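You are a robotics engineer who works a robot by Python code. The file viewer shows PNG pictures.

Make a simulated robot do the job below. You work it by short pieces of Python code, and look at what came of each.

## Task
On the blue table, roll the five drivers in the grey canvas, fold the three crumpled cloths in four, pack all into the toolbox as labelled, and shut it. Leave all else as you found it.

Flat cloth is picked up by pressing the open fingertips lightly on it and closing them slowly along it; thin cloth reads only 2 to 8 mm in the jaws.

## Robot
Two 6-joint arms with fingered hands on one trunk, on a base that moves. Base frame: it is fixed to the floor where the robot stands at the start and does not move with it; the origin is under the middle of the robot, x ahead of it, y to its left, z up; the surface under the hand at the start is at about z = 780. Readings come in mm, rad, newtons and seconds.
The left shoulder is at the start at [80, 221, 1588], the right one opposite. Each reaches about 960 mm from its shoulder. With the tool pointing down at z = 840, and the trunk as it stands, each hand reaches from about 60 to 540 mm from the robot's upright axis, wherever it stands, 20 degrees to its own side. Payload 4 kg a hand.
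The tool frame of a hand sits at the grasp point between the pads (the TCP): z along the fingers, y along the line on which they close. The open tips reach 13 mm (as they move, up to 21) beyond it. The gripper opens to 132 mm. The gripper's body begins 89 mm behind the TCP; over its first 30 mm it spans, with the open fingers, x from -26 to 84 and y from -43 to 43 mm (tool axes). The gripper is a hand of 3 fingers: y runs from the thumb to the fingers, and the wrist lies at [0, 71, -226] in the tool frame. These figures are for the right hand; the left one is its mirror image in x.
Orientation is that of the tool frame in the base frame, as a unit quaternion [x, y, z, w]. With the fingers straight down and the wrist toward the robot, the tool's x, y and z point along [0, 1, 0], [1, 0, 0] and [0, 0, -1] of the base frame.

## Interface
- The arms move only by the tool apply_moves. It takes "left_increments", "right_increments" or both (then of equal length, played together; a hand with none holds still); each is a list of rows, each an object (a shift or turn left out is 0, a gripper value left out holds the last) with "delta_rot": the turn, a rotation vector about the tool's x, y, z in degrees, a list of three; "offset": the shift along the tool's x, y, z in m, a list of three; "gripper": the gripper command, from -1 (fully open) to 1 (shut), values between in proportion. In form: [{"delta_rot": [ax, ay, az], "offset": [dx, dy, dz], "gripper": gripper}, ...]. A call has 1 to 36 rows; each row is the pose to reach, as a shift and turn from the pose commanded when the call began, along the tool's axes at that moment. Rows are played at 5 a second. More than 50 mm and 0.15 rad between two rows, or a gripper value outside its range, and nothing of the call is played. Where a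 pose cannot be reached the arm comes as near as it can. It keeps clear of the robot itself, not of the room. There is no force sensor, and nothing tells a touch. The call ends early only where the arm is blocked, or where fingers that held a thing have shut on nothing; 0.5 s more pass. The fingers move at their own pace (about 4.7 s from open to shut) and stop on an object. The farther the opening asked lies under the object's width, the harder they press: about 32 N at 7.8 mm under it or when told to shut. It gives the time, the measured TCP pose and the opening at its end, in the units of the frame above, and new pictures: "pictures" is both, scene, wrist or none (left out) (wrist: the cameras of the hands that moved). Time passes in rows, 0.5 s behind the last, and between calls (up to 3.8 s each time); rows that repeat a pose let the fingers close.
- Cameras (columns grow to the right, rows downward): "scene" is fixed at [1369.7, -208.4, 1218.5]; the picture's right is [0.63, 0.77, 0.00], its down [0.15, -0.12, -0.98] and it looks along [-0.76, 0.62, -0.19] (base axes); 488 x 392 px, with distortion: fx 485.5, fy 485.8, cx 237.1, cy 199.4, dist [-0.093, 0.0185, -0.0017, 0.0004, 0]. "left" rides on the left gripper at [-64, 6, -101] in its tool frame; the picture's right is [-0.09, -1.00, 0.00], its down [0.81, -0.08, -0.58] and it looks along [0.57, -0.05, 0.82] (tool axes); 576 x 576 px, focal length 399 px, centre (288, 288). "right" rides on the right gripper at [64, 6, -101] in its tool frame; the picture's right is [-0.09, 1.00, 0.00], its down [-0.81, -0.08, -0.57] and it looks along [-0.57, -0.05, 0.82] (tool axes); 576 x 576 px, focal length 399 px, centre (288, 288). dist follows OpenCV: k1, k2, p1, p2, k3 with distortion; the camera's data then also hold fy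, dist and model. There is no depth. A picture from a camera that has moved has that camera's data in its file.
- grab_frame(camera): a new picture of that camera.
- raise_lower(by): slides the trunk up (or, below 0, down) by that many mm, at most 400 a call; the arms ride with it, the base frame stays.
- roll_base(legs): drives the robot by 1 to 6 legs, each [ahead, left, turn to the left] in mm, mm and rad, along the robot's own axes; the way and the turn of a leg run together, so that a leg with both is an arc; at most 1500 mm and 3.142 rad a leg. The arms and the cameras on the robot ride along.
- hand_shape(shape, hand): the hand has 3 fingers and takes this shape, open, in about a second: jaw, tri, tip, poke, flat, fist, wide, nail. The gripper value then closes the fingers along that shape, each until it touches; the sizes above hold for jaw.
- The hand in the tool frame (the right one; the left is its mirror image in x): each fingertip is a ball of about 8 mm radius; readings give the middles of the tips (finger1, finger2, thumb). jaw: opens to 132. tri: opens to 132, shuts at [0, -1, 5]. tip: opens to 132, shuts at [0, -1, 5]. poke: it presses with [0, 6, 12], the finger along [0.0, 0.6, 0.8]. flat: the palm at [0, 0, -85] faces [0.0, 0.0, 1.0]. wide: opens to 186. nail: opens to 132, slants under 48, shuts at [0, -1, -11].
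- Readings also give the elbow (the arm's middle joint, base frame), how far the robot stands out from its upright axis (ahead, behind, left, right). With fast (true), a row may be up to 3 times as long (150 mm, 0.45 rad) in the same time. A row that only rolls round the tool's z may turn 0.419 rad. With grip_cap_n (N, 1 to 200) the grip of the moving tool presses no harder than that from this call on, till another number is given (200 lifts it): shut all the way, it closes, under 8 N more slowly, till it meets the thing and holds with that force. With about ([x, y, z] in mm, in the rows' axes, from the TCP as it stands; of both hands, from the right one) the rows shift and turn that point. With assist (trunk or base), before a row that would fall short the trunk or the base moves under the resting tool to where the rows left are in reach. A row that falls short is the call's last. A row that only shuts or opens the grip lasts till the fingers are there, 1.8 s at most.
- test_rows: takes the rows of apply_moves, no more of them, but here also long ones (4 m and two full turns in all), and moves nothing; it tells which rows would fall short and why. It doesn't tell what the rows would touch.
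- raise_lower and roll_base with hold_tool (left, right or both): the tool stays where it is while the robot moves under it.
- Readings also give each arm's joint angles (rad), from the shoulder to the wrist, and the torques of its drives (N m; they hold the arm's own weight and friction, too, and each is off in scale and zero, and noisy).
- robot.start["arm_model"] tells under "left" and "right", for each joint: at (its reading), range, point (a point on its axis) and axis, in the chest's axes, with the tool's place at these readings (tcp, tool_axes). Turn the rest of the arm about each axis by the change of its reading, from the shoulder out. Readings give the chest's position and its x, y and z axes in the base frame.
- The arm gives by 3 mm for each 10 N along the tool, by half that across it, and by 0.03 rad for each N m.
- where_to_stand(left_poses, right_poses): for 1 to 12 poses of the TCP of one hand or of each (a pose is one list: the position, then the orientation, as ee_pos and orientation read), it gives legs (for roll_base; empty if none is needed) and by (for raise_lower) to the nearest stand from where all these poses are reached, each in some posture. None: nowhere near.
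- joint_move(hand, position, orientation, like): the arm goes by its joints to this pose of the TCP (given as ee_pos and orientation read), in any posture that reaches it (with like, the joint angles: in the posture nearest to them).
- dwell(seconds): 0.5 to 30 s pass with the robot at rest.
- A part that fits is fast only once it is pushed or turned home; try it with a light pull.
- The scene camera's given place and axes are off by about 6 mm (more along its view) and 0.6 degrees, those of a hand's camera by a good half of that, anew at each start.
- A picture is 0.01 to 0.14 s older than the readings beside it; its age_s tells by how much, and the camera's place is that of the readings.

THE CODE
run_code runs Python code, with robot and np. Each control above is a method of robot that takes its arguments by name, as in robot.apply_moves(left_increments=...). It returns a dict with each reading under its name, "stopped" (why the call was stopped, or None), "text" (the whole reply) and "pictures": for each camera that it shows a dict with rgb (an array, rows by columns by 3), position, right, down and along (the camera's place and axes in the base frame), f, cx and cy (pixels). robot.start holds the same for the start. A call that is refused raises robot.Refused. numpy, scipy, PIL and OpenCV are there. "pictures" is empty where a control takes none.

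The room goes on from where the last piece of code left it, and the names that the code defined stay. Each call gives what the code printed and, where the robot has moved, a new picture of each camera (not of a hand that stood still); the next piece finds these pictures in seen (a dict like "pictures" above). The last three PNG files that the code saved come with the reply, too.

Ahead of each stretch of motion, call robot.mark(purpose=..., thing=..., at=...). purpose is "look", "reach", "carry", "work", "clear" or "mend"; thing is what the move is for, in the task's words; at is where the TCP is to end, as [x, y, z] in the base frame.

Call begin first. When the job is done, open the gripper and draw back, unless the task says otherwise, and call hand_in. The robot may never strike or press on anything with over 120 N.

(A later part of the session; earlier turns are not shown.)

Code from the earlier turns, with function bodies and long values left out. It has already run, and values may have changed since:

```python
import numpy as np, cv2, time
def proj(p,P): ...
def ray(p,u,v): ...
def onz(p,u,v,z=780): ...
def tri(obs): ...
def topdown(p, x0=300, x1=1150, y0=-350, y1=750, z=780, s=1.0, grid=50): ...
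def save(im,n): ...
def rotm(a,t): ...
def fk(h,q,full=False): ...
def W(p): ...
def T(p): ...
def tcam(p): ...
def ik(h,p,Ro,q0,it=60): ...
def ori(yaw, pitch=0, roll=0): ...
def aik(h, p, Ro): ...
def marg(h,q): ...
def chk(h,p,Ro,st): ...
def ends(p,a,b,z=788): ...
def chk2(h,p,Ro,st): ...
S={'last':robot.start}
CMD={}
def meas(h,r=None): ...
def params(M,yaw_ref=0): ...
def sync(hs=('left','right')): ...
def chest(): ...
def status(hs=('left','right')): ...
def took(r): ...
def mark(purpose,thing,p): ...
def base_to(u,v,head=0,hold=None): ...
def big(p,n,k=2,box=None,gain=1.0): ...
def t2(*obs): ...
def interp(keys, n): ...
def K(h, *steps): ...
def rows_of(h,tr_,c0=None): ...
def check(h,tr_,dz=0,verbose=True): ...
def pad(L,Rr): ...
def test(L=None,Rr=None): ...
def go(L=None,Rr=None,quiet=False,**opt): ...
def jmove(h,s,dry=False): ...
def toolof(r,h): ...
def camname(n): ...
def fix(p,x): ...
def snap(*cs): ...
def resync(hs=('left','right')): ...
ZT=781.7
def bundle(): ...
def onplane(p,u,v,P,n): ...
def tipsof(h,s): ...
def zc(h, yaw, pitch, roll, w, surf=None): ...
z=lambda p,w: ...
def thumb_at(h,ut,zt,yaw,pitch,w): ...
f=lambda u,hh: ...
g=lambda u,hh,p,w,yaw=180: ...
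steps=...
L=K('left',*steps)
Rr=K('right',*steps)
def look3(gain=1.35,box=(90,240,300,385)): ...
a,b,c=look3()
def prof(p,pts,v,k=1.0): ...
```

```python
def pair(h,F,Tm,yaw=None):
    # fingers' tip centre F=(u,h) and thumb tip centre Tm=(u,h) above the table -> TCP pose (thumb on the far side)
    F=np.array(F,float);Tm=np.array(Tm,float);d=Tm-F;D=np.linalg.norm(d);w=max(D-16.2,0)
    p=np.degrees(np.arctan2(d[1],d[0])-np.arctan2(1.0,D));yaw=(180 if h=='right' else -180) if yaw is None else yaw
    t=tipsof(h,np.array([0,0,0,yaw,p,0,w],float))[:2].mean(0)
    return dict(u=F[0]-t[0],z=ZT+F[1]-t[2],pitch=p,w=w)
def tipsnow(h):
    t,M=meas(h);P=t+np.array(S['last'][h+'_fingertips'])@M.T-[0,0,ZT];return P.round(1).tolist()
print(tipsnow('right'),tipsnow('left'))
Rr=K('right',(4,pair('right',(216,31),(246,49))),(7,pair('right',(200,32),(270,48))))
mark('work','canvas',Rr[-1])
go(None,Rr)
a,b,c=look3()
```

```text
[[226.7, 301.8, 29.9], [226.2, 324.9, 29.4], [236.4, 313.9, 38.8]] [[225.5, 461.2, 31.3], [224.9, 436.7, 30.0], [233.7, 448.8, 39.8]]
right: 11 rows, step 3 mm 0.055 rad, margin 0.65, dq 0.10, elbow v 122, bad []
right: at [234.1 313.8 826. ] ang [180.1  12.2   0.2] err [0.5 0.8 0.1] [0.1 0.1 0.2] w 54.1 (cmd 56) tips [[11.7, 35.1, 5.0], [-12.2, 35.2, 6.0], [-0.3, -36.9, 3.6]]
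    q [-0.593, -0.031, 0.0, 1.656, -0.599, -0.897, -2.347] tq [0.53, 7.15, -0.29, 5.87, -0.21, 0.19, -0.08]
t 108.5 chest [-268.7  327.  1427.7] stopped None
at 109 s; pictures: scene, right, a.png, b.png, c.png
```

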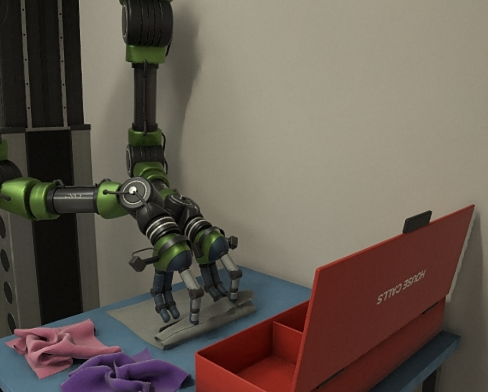

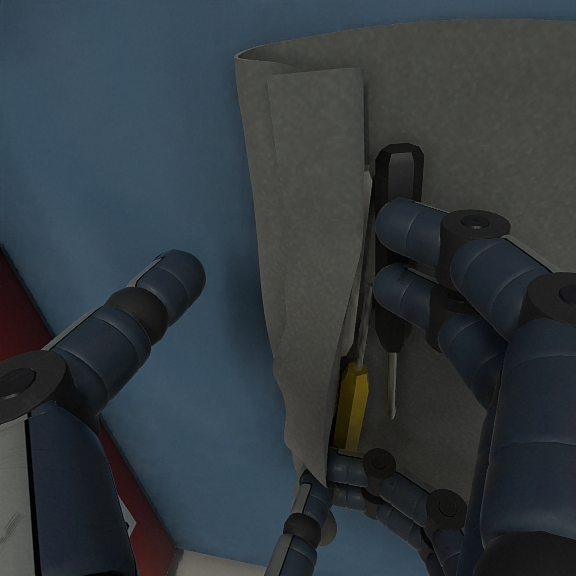

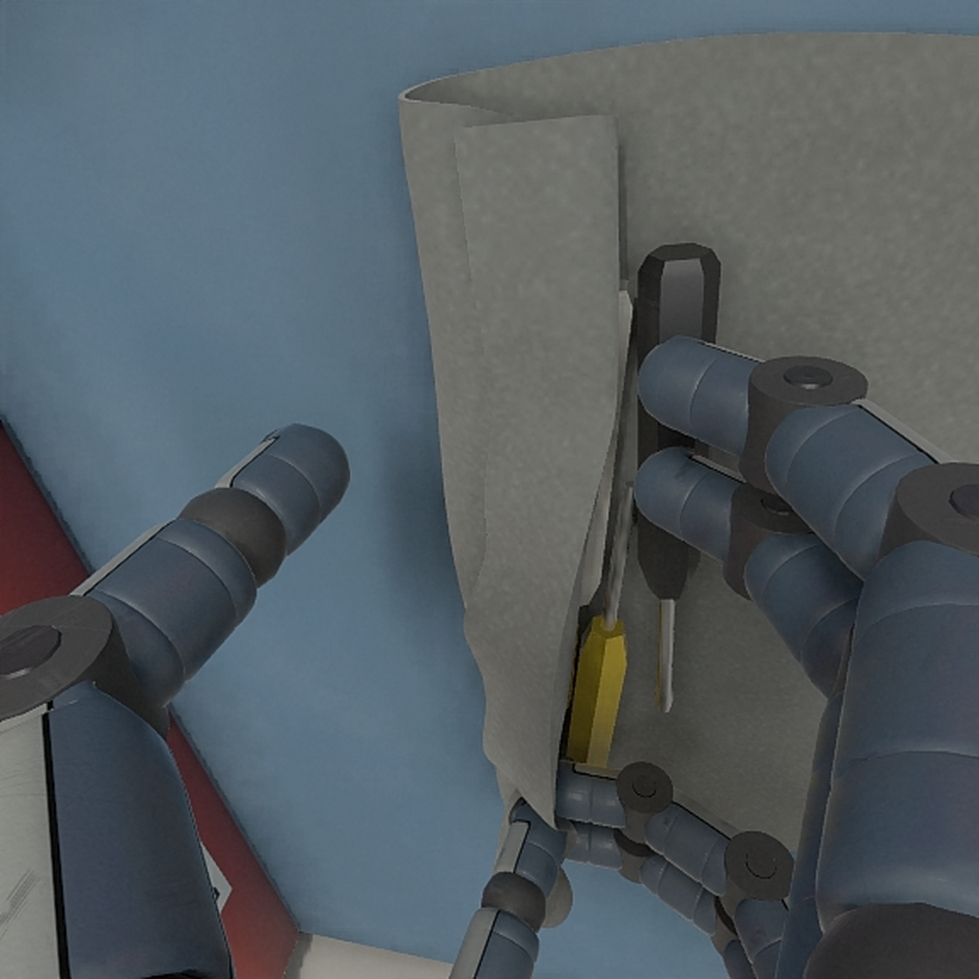

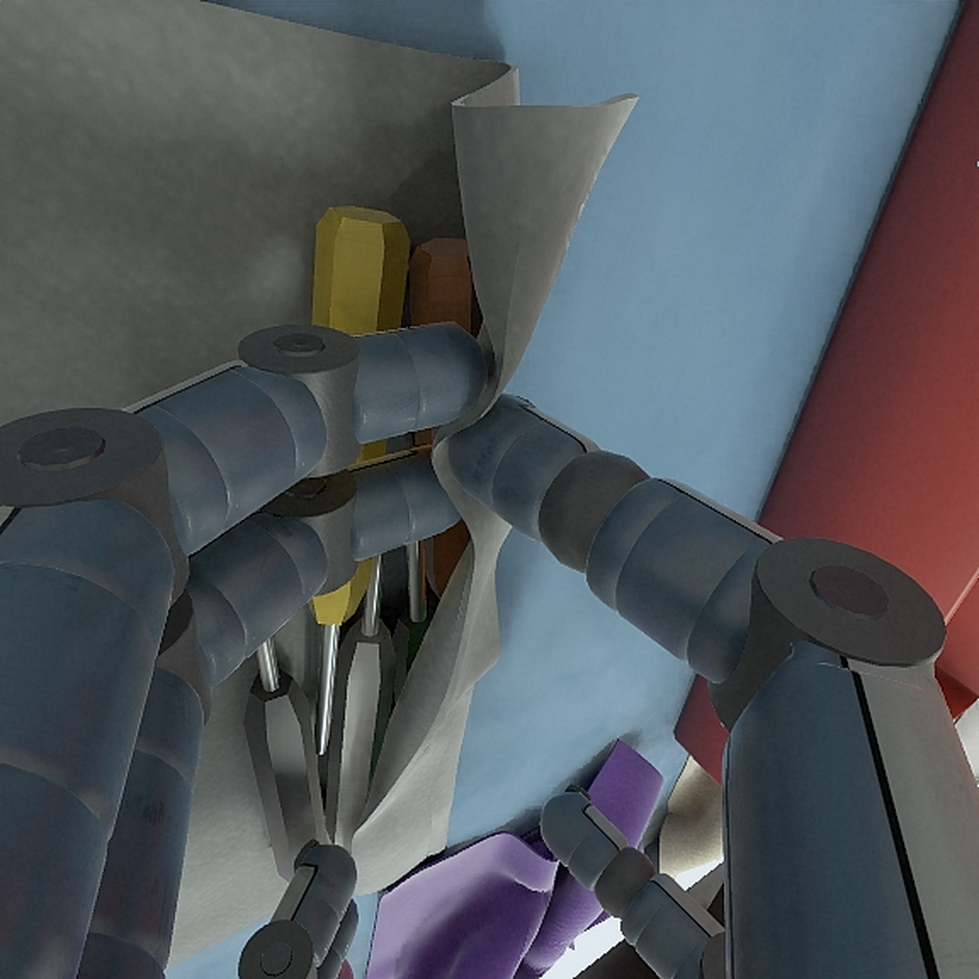

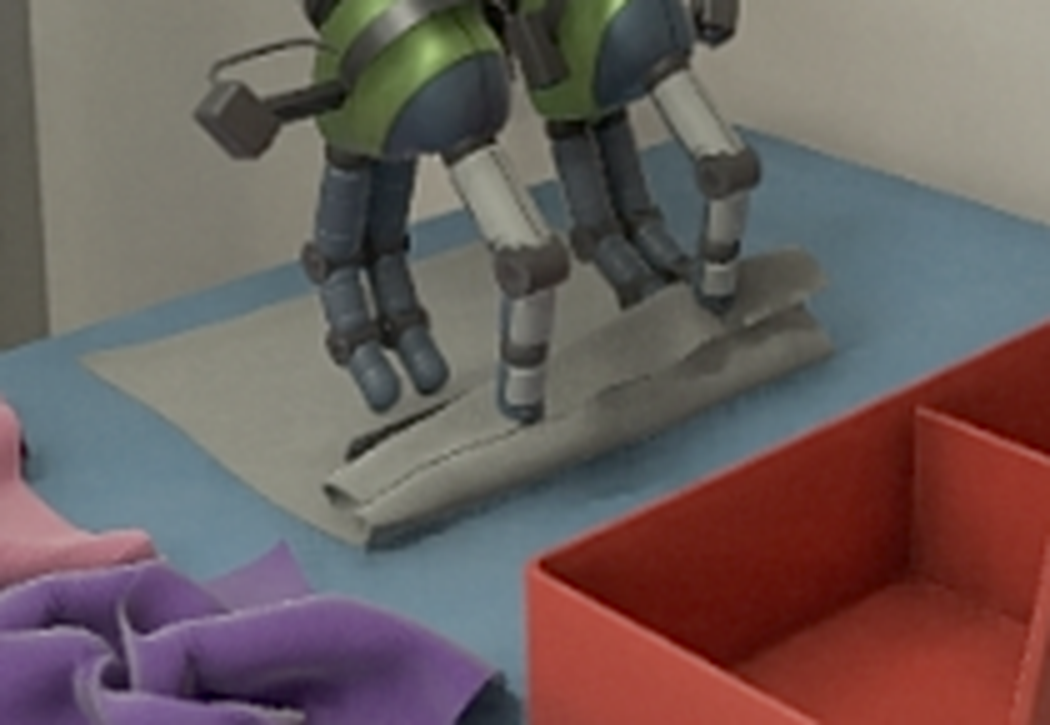

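```python
L=K('left',(4,dict(v=447,**pair('left',(214,31),(244,47)))),(7,dict(v=443,**pair('left',(208,44),(262,38)))))
Rr=K('right',(4,{}),(7,dict(v=319,**pair('right',(208,44),(262,38)))))
test(L,Rr)
go(L,Rr)
a,b,c=snap('right','left','scene')
save(np.vstack([topdown(a,150,300,240,520,z=ZT+18,s=4,grid=10),topdown(b,150,300,240,520,z=ZT+18,s=4,grid=10)]),'a.png')
big(c,'c.png',5,(90,240,300,385),gain=1.35)
```

```text
left: 11 rows, step 2 mm 0.109 rad, margin 0.15, dq 0.15, elbow v 573, bad []
right: 11 rows, step 1 mm 0.069 rad, margin 0.41, dq 0.06, elbow v 153, bad []
every row is in reach
left fingertips at the last pose, as now bent (base frame): [[617.0, 384.0, 826.0], [618.0, 360.0, 825.0], [629.0, 374.0, 827.0]]
right fingertips at the last pose, as now bent (base frame): [[604.0, 234.0, 826.0], [602.0, 258.0, 825.0], [674.0, 254.0, 818.0]]
left: 11 rows, step 2 mm 0.109 rad, margin 0.15, dq 0.15, elbow v 573, bad []
right: 11 rows, step 1 mm 0.069 rad, margin 0.41, dq 0.06, elbow v 153, bad []
left: at [234.7 443.3 827.8] ang [-179.7   -7.2   -0.2] err [-0.5  0.3  0.7] [ 0.3  0.2 -0.2] w 37.1 (cmd 38) tips [[-11.6, 27.1, 5.2], [11.6, 27.1, 6.2], [0.6, -28.2, 4.5]]
    q [-0.267, 0.037, 0.0, 1.665, -0.157, -1.148, -2.848] tq [-2.76, 14.34, 0.44, 10.28, -0.15, 0.38, 0.06]
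right: at [235.4 319.6 827.4] ang [180.1  -7.5   0.1] err [0.2 0.6 0.3] [ 0.1 -0.1  0.1] w 37.7 (cmd 38) tips [[12.2, 25.8, 5.5], [-12.4, 25.7, 4.7], [0.5, -27.8, 3.5]]
    q [-0.506, 0.152, 0.0, 1.525, -0.284, -1.18, -2.594] tq [-0.11, 9.17, -0.67, 6.75, 0.08, 0.15, 0.0]
t 111.3 chest [-267.6  326.9 1427.7] stopped None
at 111 s; pictures: scene, right, left, a.png, c.png
```

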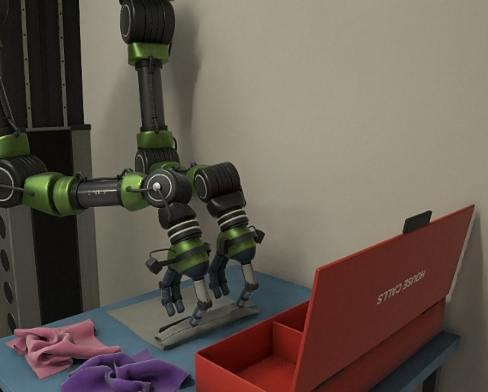

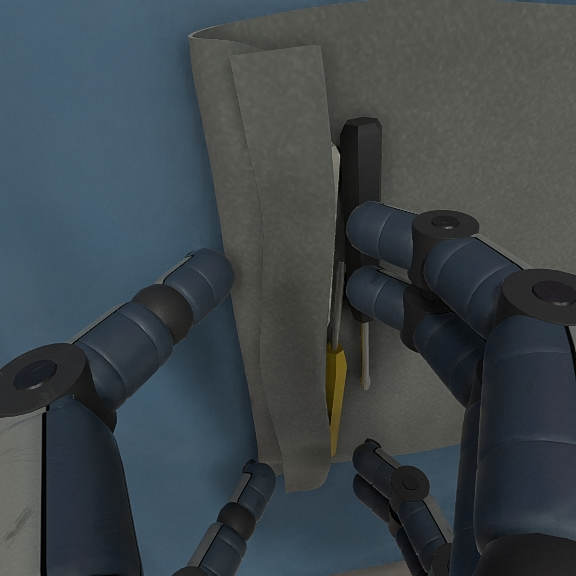

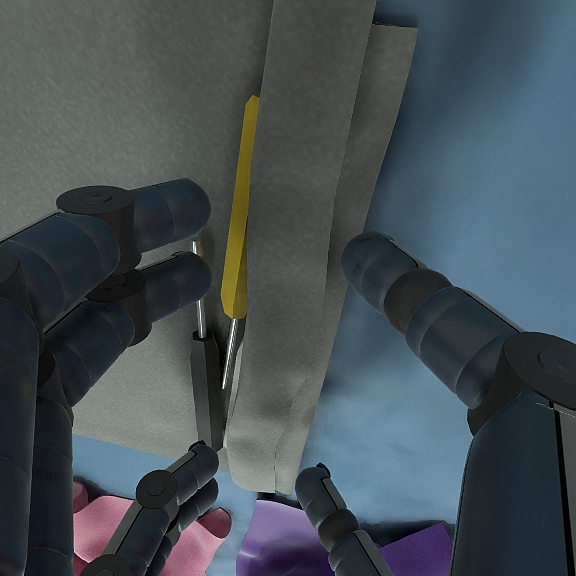

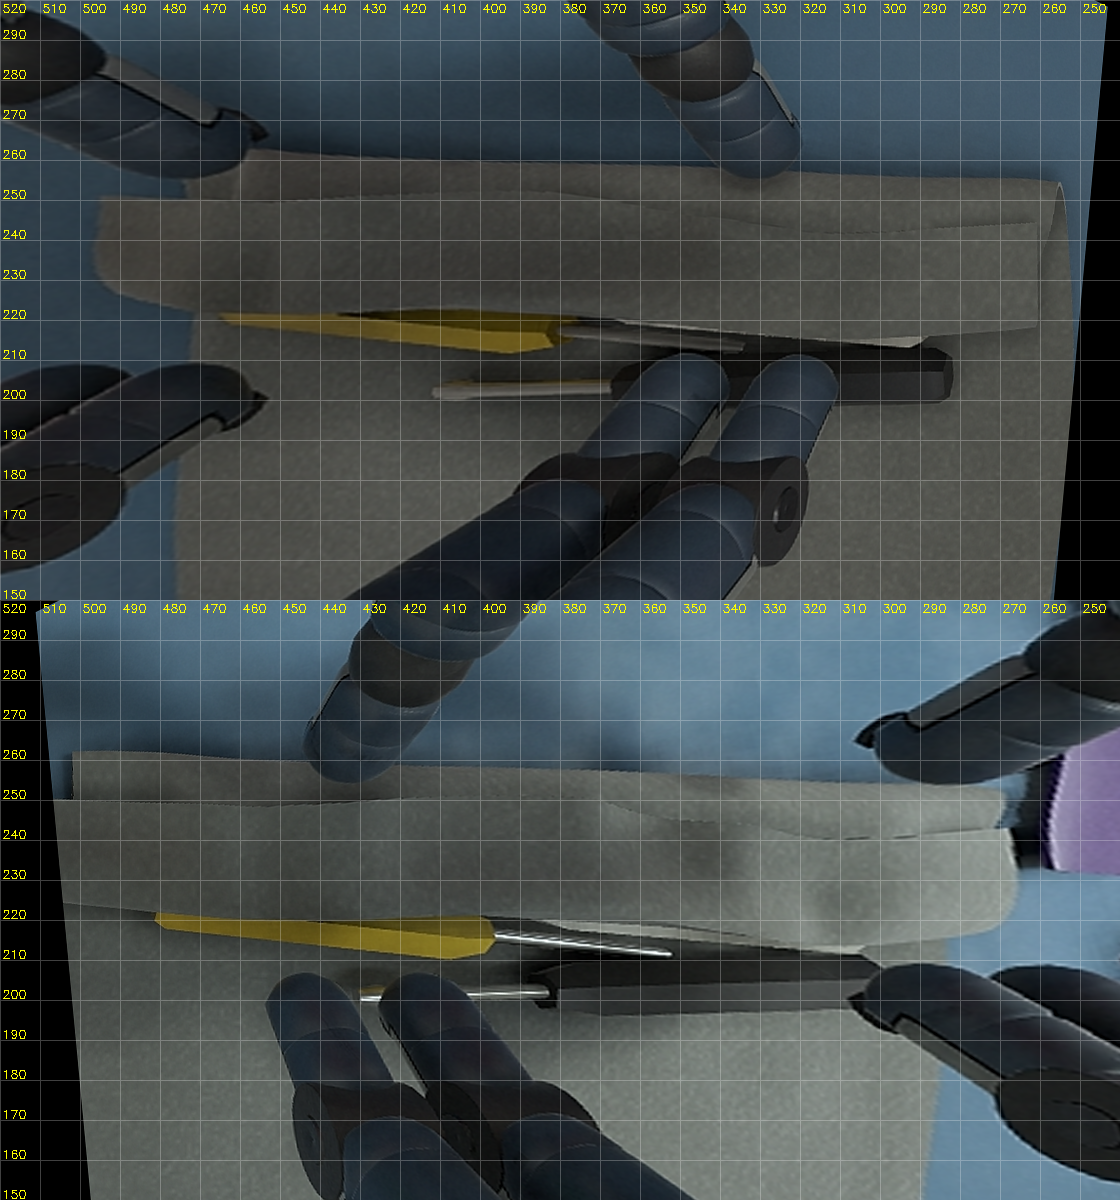

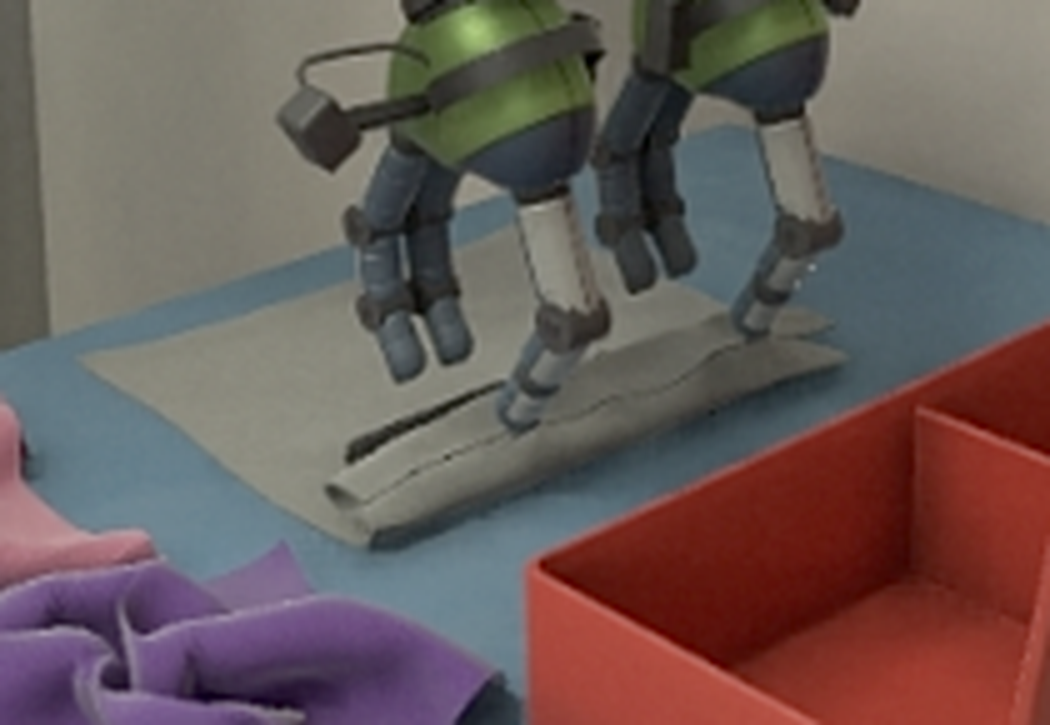

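```python
resync()
def th(h,u,hh,p=-7,w=38,**k): return dict(w=w,**thumb_at(h,u,ZT+hh,180,p,w),**k)
L=K('left',(2,th('left',254,28.5)),(5,th('left',222,28)),(4,th('left',198,27)),(2,th('left',188,22)))
Rr=K('right',(2,th('right',250,28.5)),(5,th('right',218,28)),(4,th('right',194,27)),(2,th('right',185,22)))
mark('work','canvas',Rr[-1])
go(L,Rr)
def look4(u0=120,u1=280,z=15,box=(90,240,300,385)):
    a,b,c=snap('right','left','scene')
    save(np.vstack([topdown(a,u0,u1,240,520,z=ZT+z,s=4,grid=10),topdown(b,u0,u1,240,520,z=ZT+z,s=4,grid=10)]),'a.png')
    big(c,'c.png',5,box,gain=1.35);return a,b,c
a,b,c=look4()
```

```text
left: 13 rows, step 7 mm 0.004 rad, margin 0.15, dq 0.02, elbow v 552, bad []
right: 13 rows, step 8 mm 0.004 rad, margin 0.42, dq 0.02, elbow v 151, bad []
left: at [161.2 443.1 810.3] ang [-179.9   -7.2   -0.2] err [ 0.  -0.2 -0.6] [ 0.1 -0.2 -0.2] w 37.1 (cmd 38) tips [[-11.6, 27.1, 5.2], [11.6, 27.1, 6.2], [0.6, -28.2, 4.5]]
    q [-0.326, -0.15, 0.0, 1.808, -0.194, -1.115, -2.775] tq [-2.59, 9.34, 0.33, 9.72, -0.2, 0.39, 0.06]
right: at [158.4 318.8 810.4] ang [180.1  -6.8   0. ] err [ 0.3 -0.8 -0.5] [0.1 0.2 0. ] w 38.2 (cmd 38) tips [[12.2, 25.8, 5.5], [-11.6, 26.4, 4.4], [0.5, -27.8, 3.5]]
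    q [-0.609, -0.03, 0.0, 1.688, -0.344, -1.183, -2.478] tq [0.97, 6.84, -1.24, 6.37, -0.09, 0.13, 0.0]
t 114.4 chest [-268.6  326.8 1427.7] stopped None
at 114 s; pictures: scene, right, left, a.png, c.png
```

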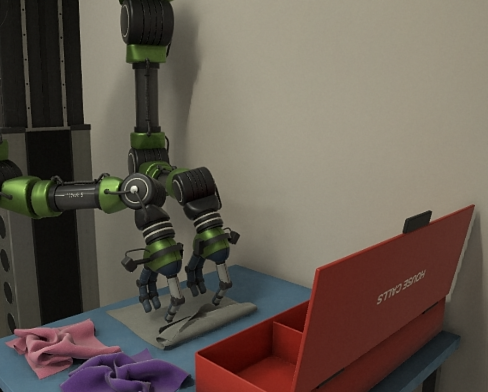

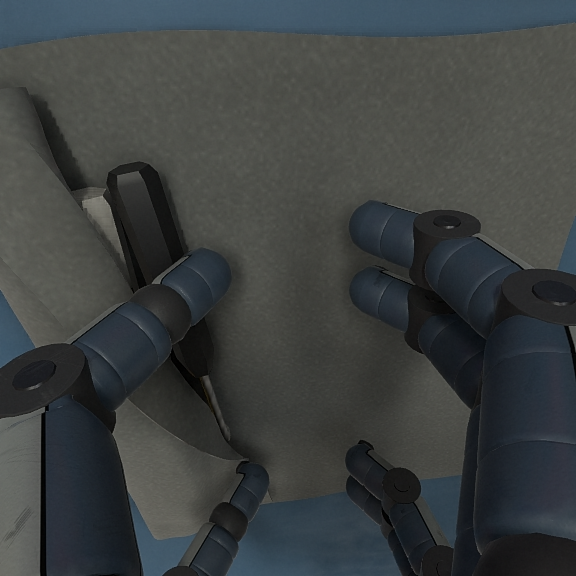

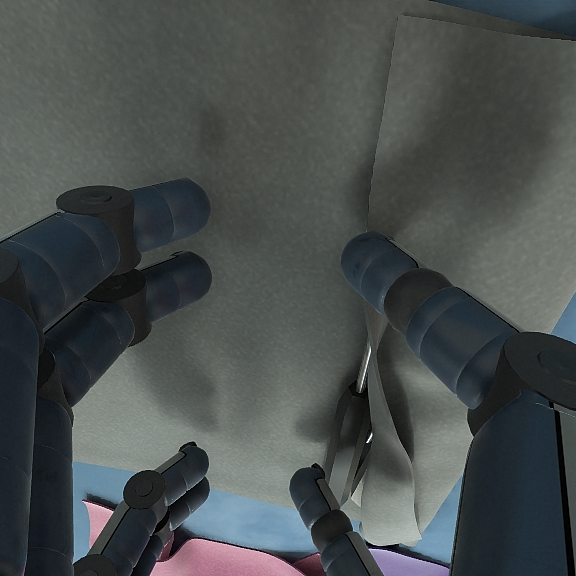

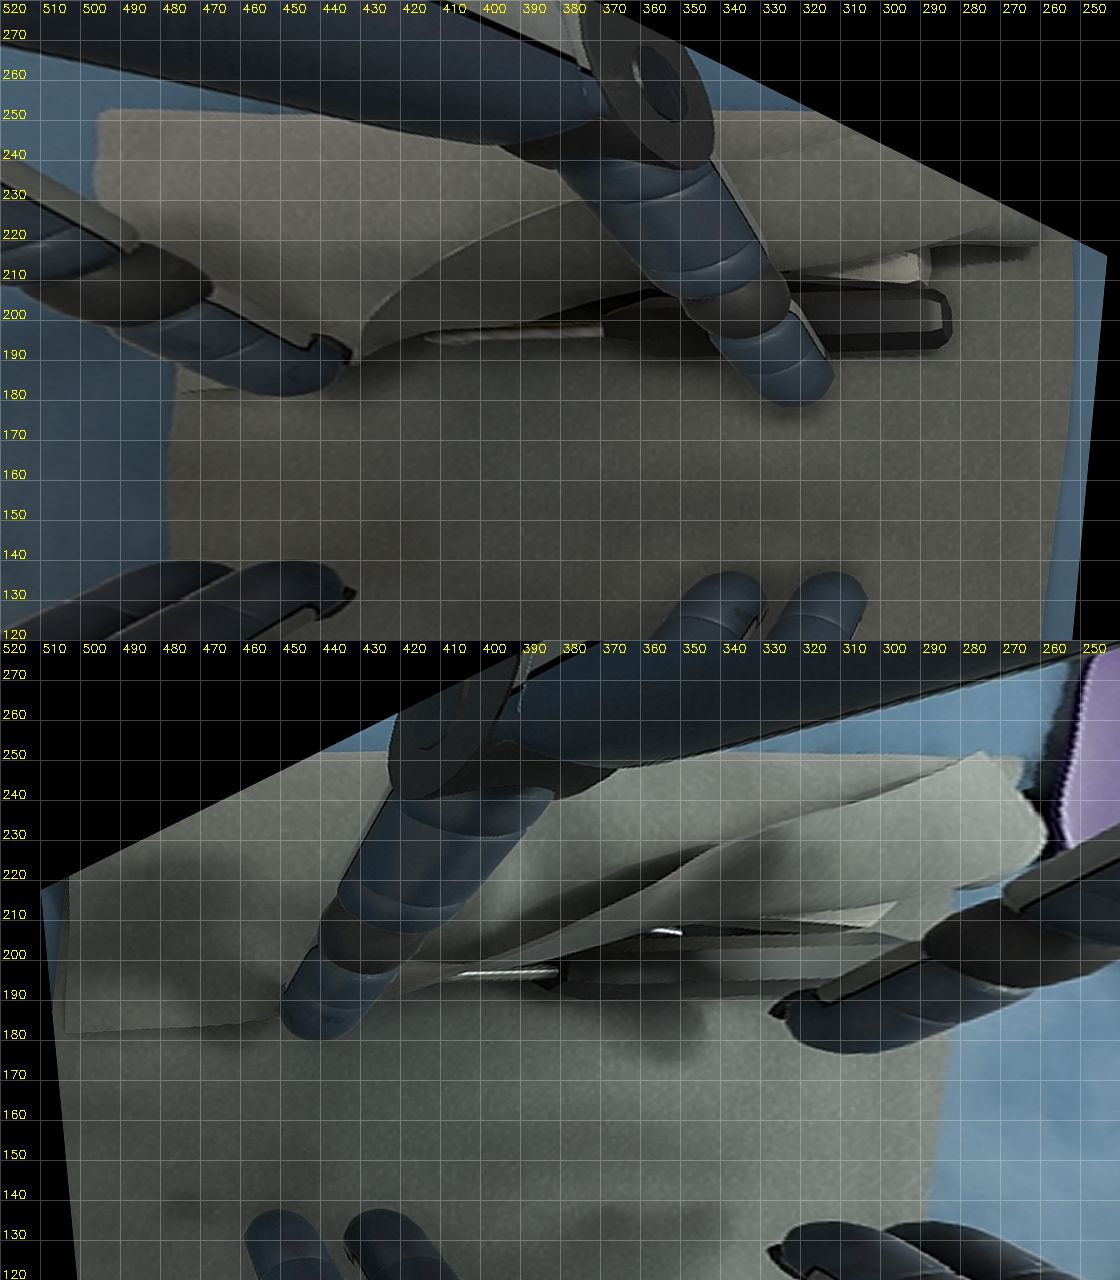

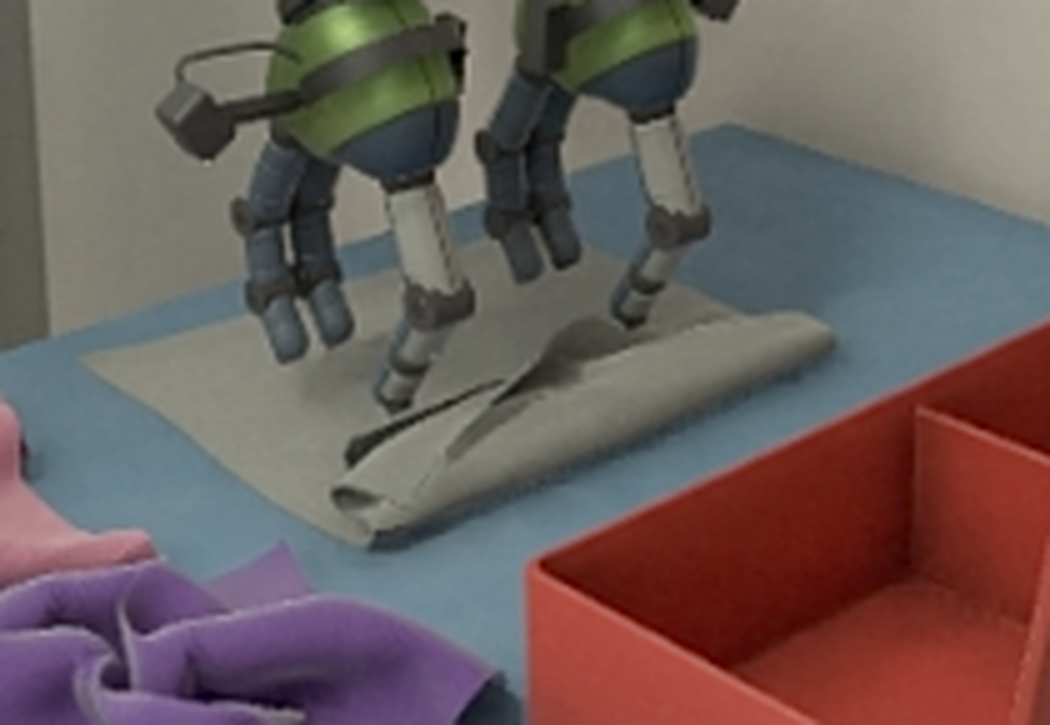

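```python
resync()
L=K('left',(3,th('left',200,45,v=465)),(4,th('left',248,42,v=503,yaw=-175)))
Rr=K('right',(3,th('right',200,48,v=335)),(3,th('right',232,44,v=371)),(2,th('right',228,27,v=372)),(4,th('right',212,26.5,v=350)),(4,th('right',202,26,v=315)),(4,th('right',194,25,v=275)))
test(L,Rr)
go(L,Rr)
a,b,c=look4()
```

```text
left: 20 rows, step 19 mm 0.030 rad, margin 0.10, dq 0.04, elbow v 551, bad []
right: 20 rows, step 21 mm 0.000 rad, margin 0.40, dq 0.07, elbow v 165, bad []
every row is in reach
left fingertips at the last pose, as now bent (base frame): [[575.0, 438.0, 829.0], [579.0, 414.0, 828.0], [631.0, 437.0, 824.0]]
right fingertips at the last pose, as now bent (base frame): [[549.0, 184.0, 812.0], [547.0, 208.0, 812.0], [602.0, 202.0, 806.0]]
left: 20 rows, step 19 mm 0.030 rad, margin 0.10, dq 0.04, elbow v 551, bad []
right: 20 rows, step 21 mm 0.000 rad, margin 0.40, dq 0.07, elbow v 165, bad []
left: at [221.  503.1 831.8] ang [-174.9   -6.9   -0. ] err [-0.1  0.1  0.9] [ 0.1  0.1 -0. ] w 37.1 (cmd 38) tips [[-11.6, 27.1, 5.2], [11.6, 27.1, 6.2], [0.6, -28.2, 4.5]]
    q [-0.14, -0.028, 0.0, 1.747, -0.143, -1.157, -2.901] tq [-2.78, 13.38, -0.24, 10.03, -0.15, 0.34, 0.07]
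right: at [166.6 275.5 813.7] ang [180.1  -6.8   0. ] err [-0.5  0.5 -0.2] [0.1 0.2 0. ] w 38.2 (cmd 38) tips [[12.2, 25.8, 5.5], [-11.6, 26.4, 4.4], [0.5, -27.8, 3.5]]
    q [-0.494, -0.073, 0.0, 1.742, -0.286, -1.161, -2.599] tq [-0.44, 5.69, -0.64, 6.95, -0.1, 0.21, 0.0]
t 118.9 chest [-268.4  326.7 1427.7] stopped None
at 119 s; pictures: scene, right, left, a.png, c.png
```

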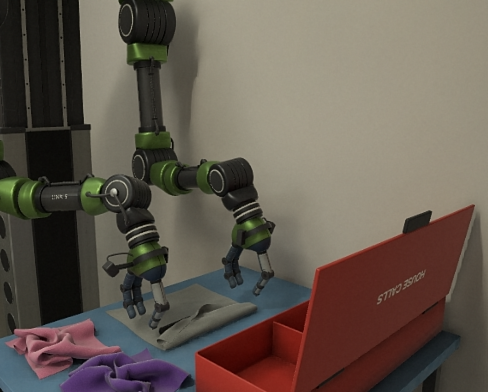

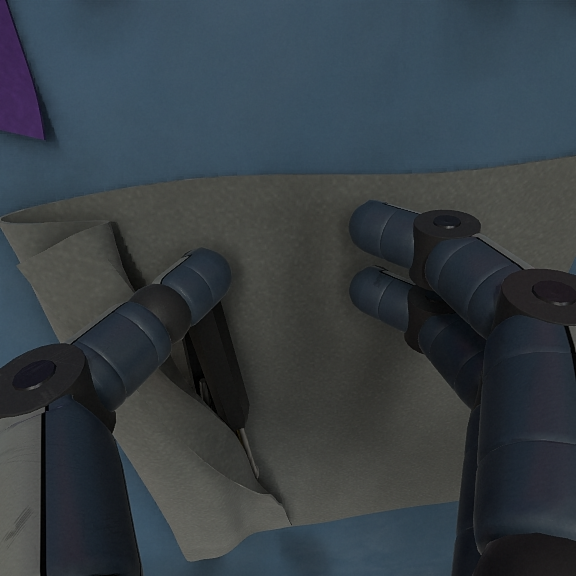

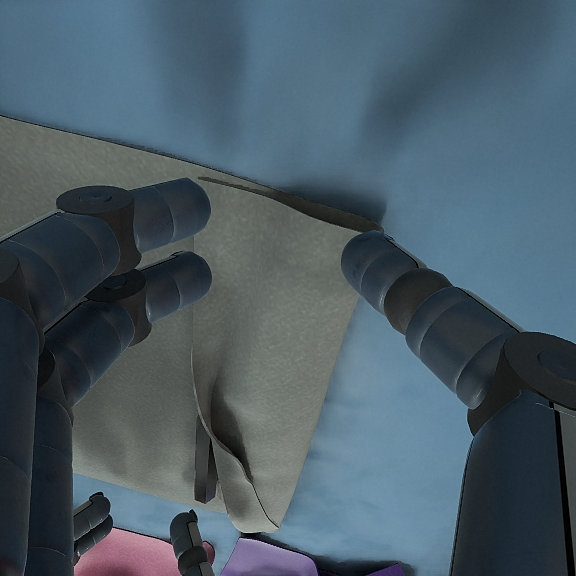

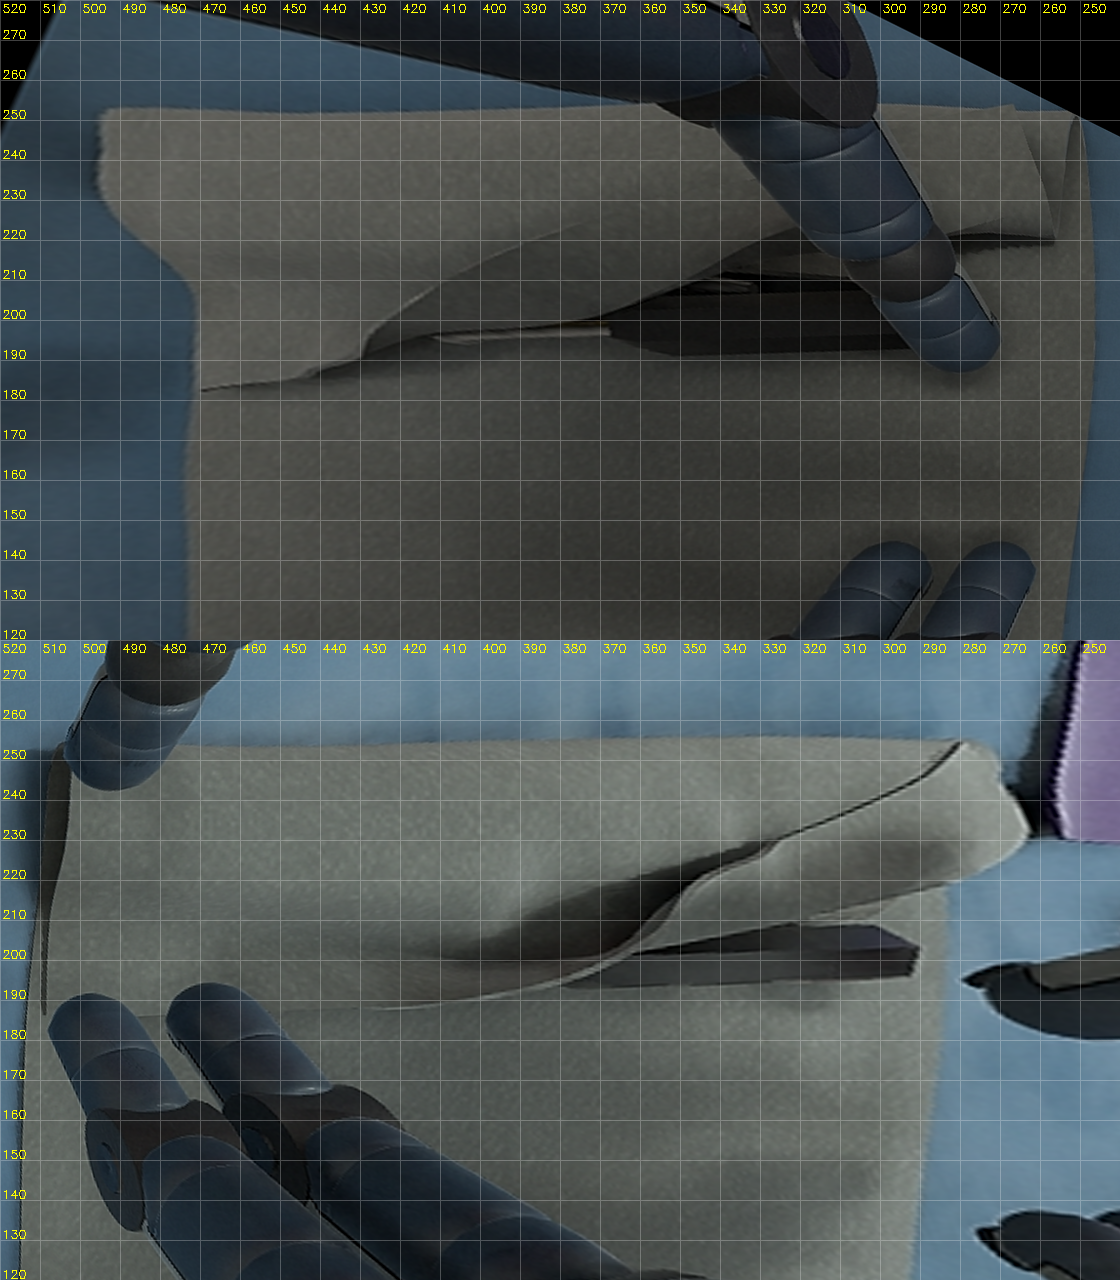

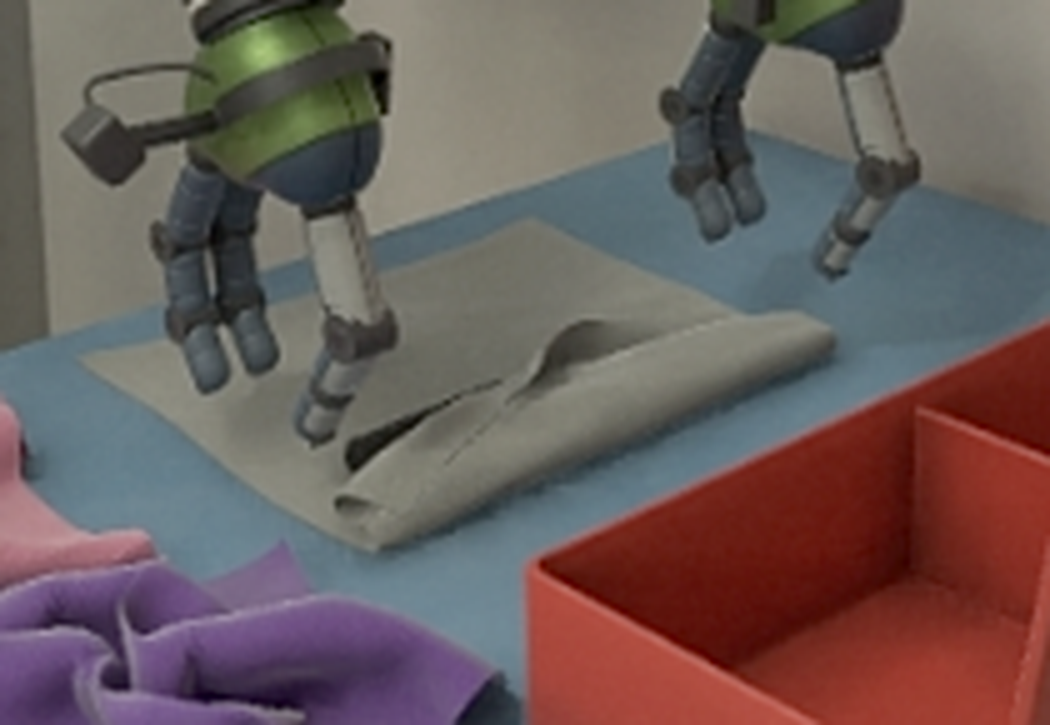

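```python
resync()
Rr=K('right',(2,th('right',208,40,v=273)),(3,th('right',243,32,v=271)),(3,th('right',243,11.3)),(8,th('right',188,10.2,v=269)),(2,th('right',180,20)),(3,th('right',205,42,v=290)))
go(None,Rr)
a,b,c=look4()
```

```text
right: 21 rows, step 17 mm 0.000 rad, margin 0.33, dq 0.05, elbow v 129, bad []
right: at [178.4 290.1 831. ] ang [180.1  -6.8   0. ] err [0.2 0.1 0.1] [0.1 0.2 0. ] w 38.8 (cmd 38) tips [[12.2, 25.8, 5.5], [-11.6, 26.4, 4.4], [0.5, -27.8, 3.5]]
    q [-0.515, -0.026, 0.0, 1.744, -0.291, -1.213, -2.595] tq [-0.65, 6.65, -0.29, 7.29, -0.13, 0.1, 0.03]
t 123.4 chest [-268.   327.1 1427.7] stopped None
at 123 s; pictures: scene, right, a.png, c.png
```

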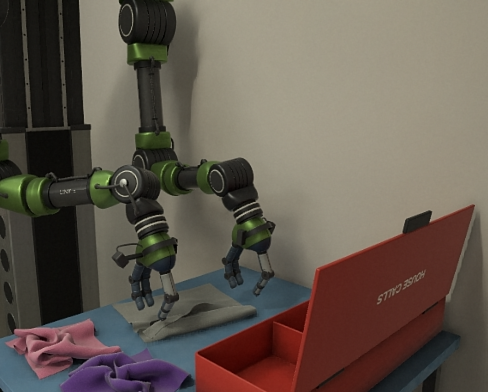

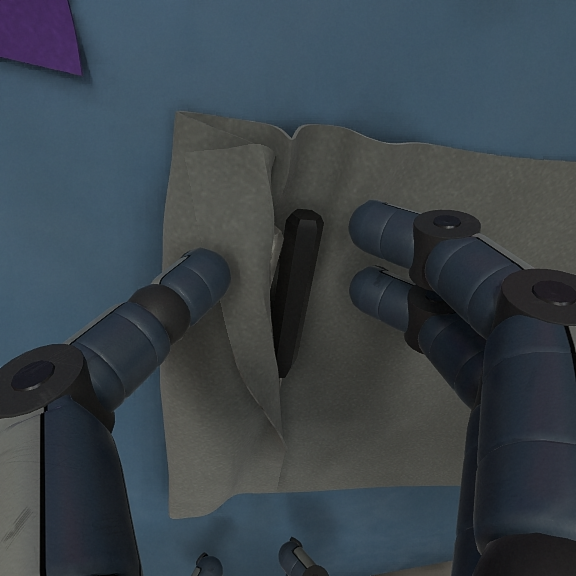

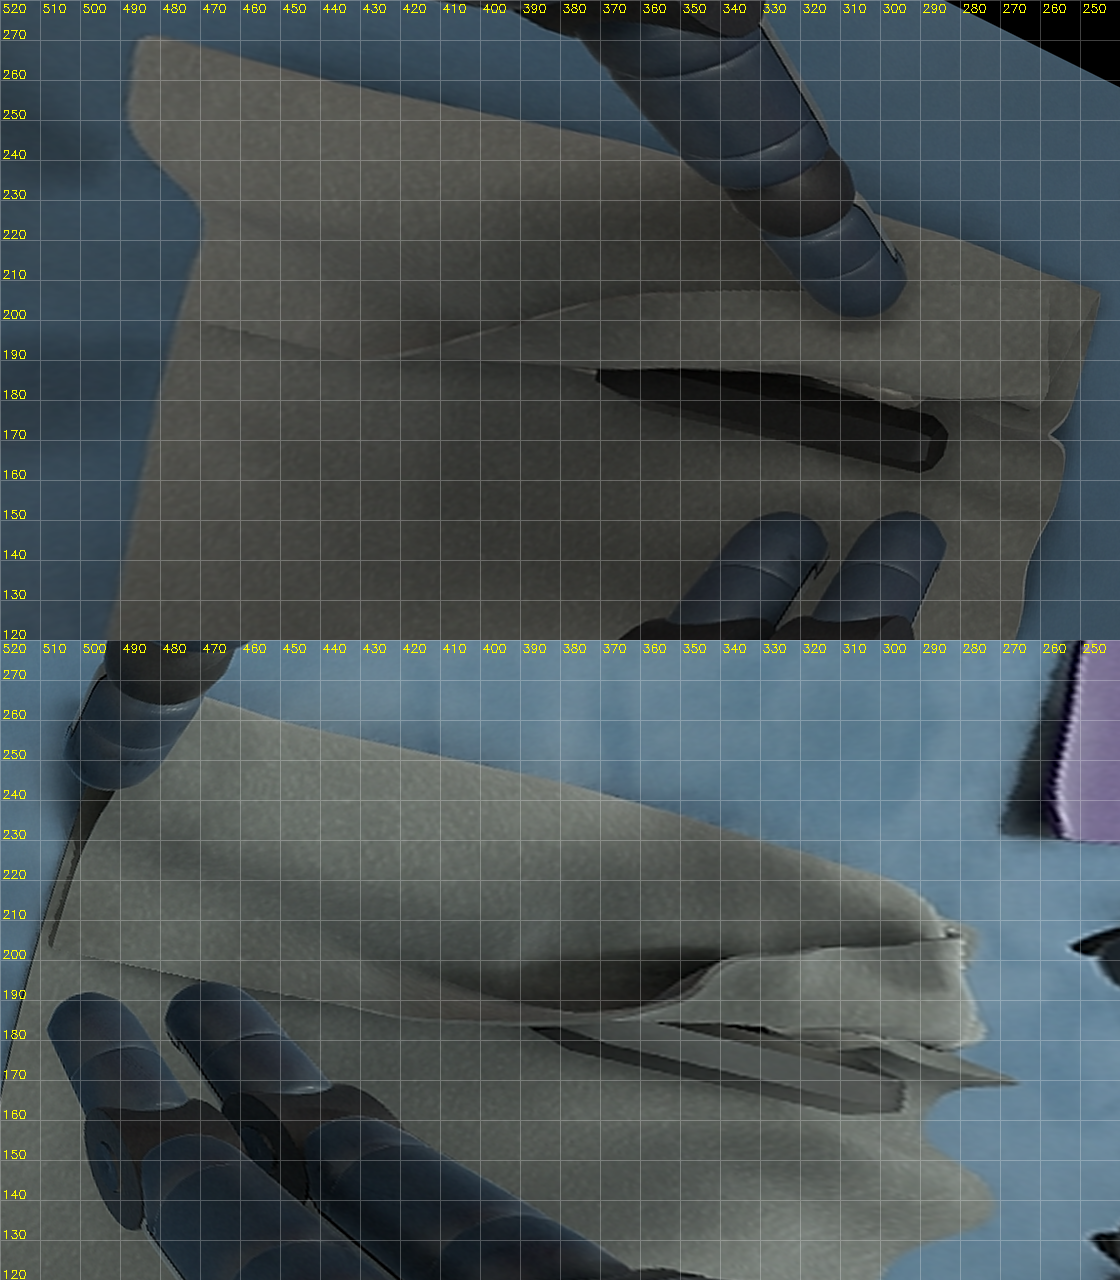

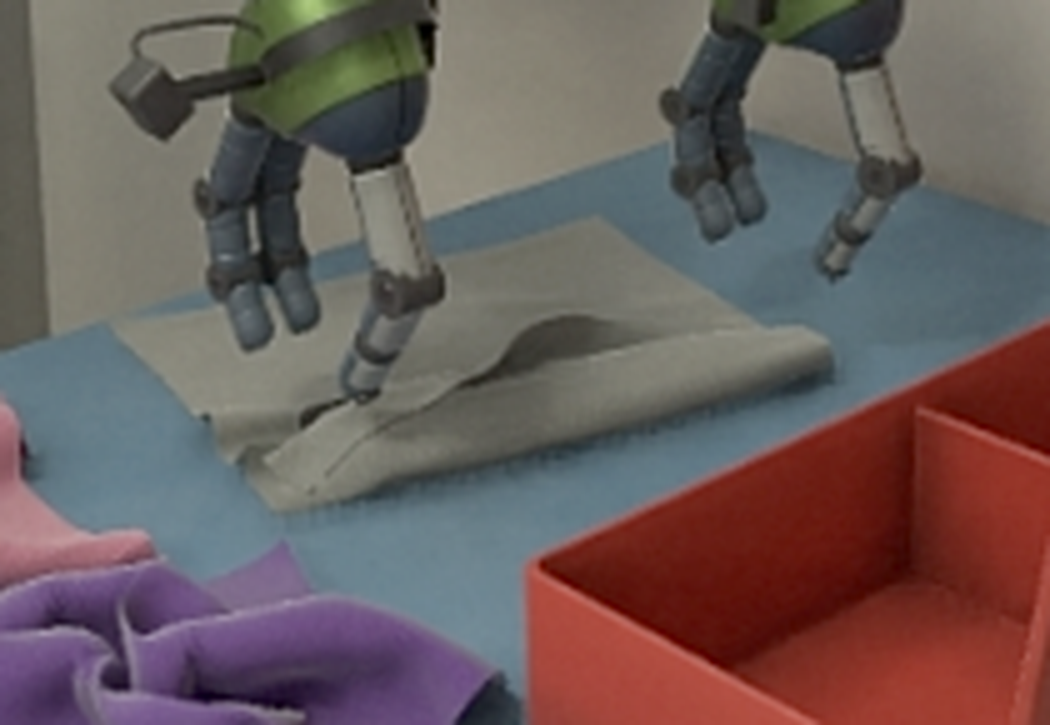

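```python
big(a,'a.png',2,gain=1.5);big(b,'b.png',2,gain=1.3)
def densify(P,n=200):
    P=np.array(P,float);d=np.r_[0,np.cumsum(np.linalg.norm(np.diff(P,axis=0),axis=1))];t=np.linspace(0,d[-1],n);return np.c_[np.interp(t,d,P[:,0]),np.interp(t,d,P[:,1])]
def curve3(p,pts,others,hs=np.arange(0,70,0.5)):
    out=[]
    for x,y in pts:
        X=np.array([onz(p,x,y,ZT+h) for h in hs]);es=[]
        for q,cv in others: es.append(np.linalg.norm(proj(q,X)[:,None]-densify(cv)[None],axis=2).min(1))
        i=np.argmin(sum(e**2 for e in es));out.append(((X[i]-[0,0,ZT]).round(0).tolist(),[round(float(e[i]),1) for e in es]))
    return out
rc=[proj(a,np.array([u,v,ZT+15.])) for u,v in((207,262),(207,310),(207,340),(206,365),(203,380),(200,390),(195,405),(191,420))]
lc=[proj(b,np.array([u,v,ZT+15.])) for u,v in((206,280),(203,315),(201,335),(197,341),(188,352),(184,370),(184,400),(188,430),(200,490))]
scv=[(90+x/5,240+y/5) for x,y in((310,495),(335,465),(370,435),(430,405),(470,385),(495,362),(515,340),(560,316),(610,322),(660,335),(760,328))]
for r_ in curve3(a,rc,[(b,lc),(c,scv)]): print(r_)
print('near corners',onz(c,90+105/5,240+320/5,ZT+1),onz(c,90+597/5,240+215/5,ZT+1),'U-turn ends',onz(c,90+280/5,240+512/5,ZT+2),onz(c,90+832/5,240+368/5,ZT+3))
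```

```text
([208.0, 264.0, 8.0], [4.5, 1.1])
([206.0, 306.0, 21.0], [0.8, 0.9])
([206.0, 331.0, 25.0], [1.1, 1.7])
([204.0, 351.0, 28.0], [0.4, 1.1])
([201.0, 363.0, 30.0], [0.3, 0.5])
([198.0, 370.0, 31.0], [0.4, 0.6])
([194.0, 380.0, 34.0], [0.3, 2.2])
([190.0, 394.0, 33.0], [0.9, 2.1])
near corners [  2.6 297.7 782.7] [ 57.6 543.4 782.7] U-turn ends [208.8 248.6 783.7] [267.1 488.4 784.7]
at 123 s; pictures: a.png, b.png
```

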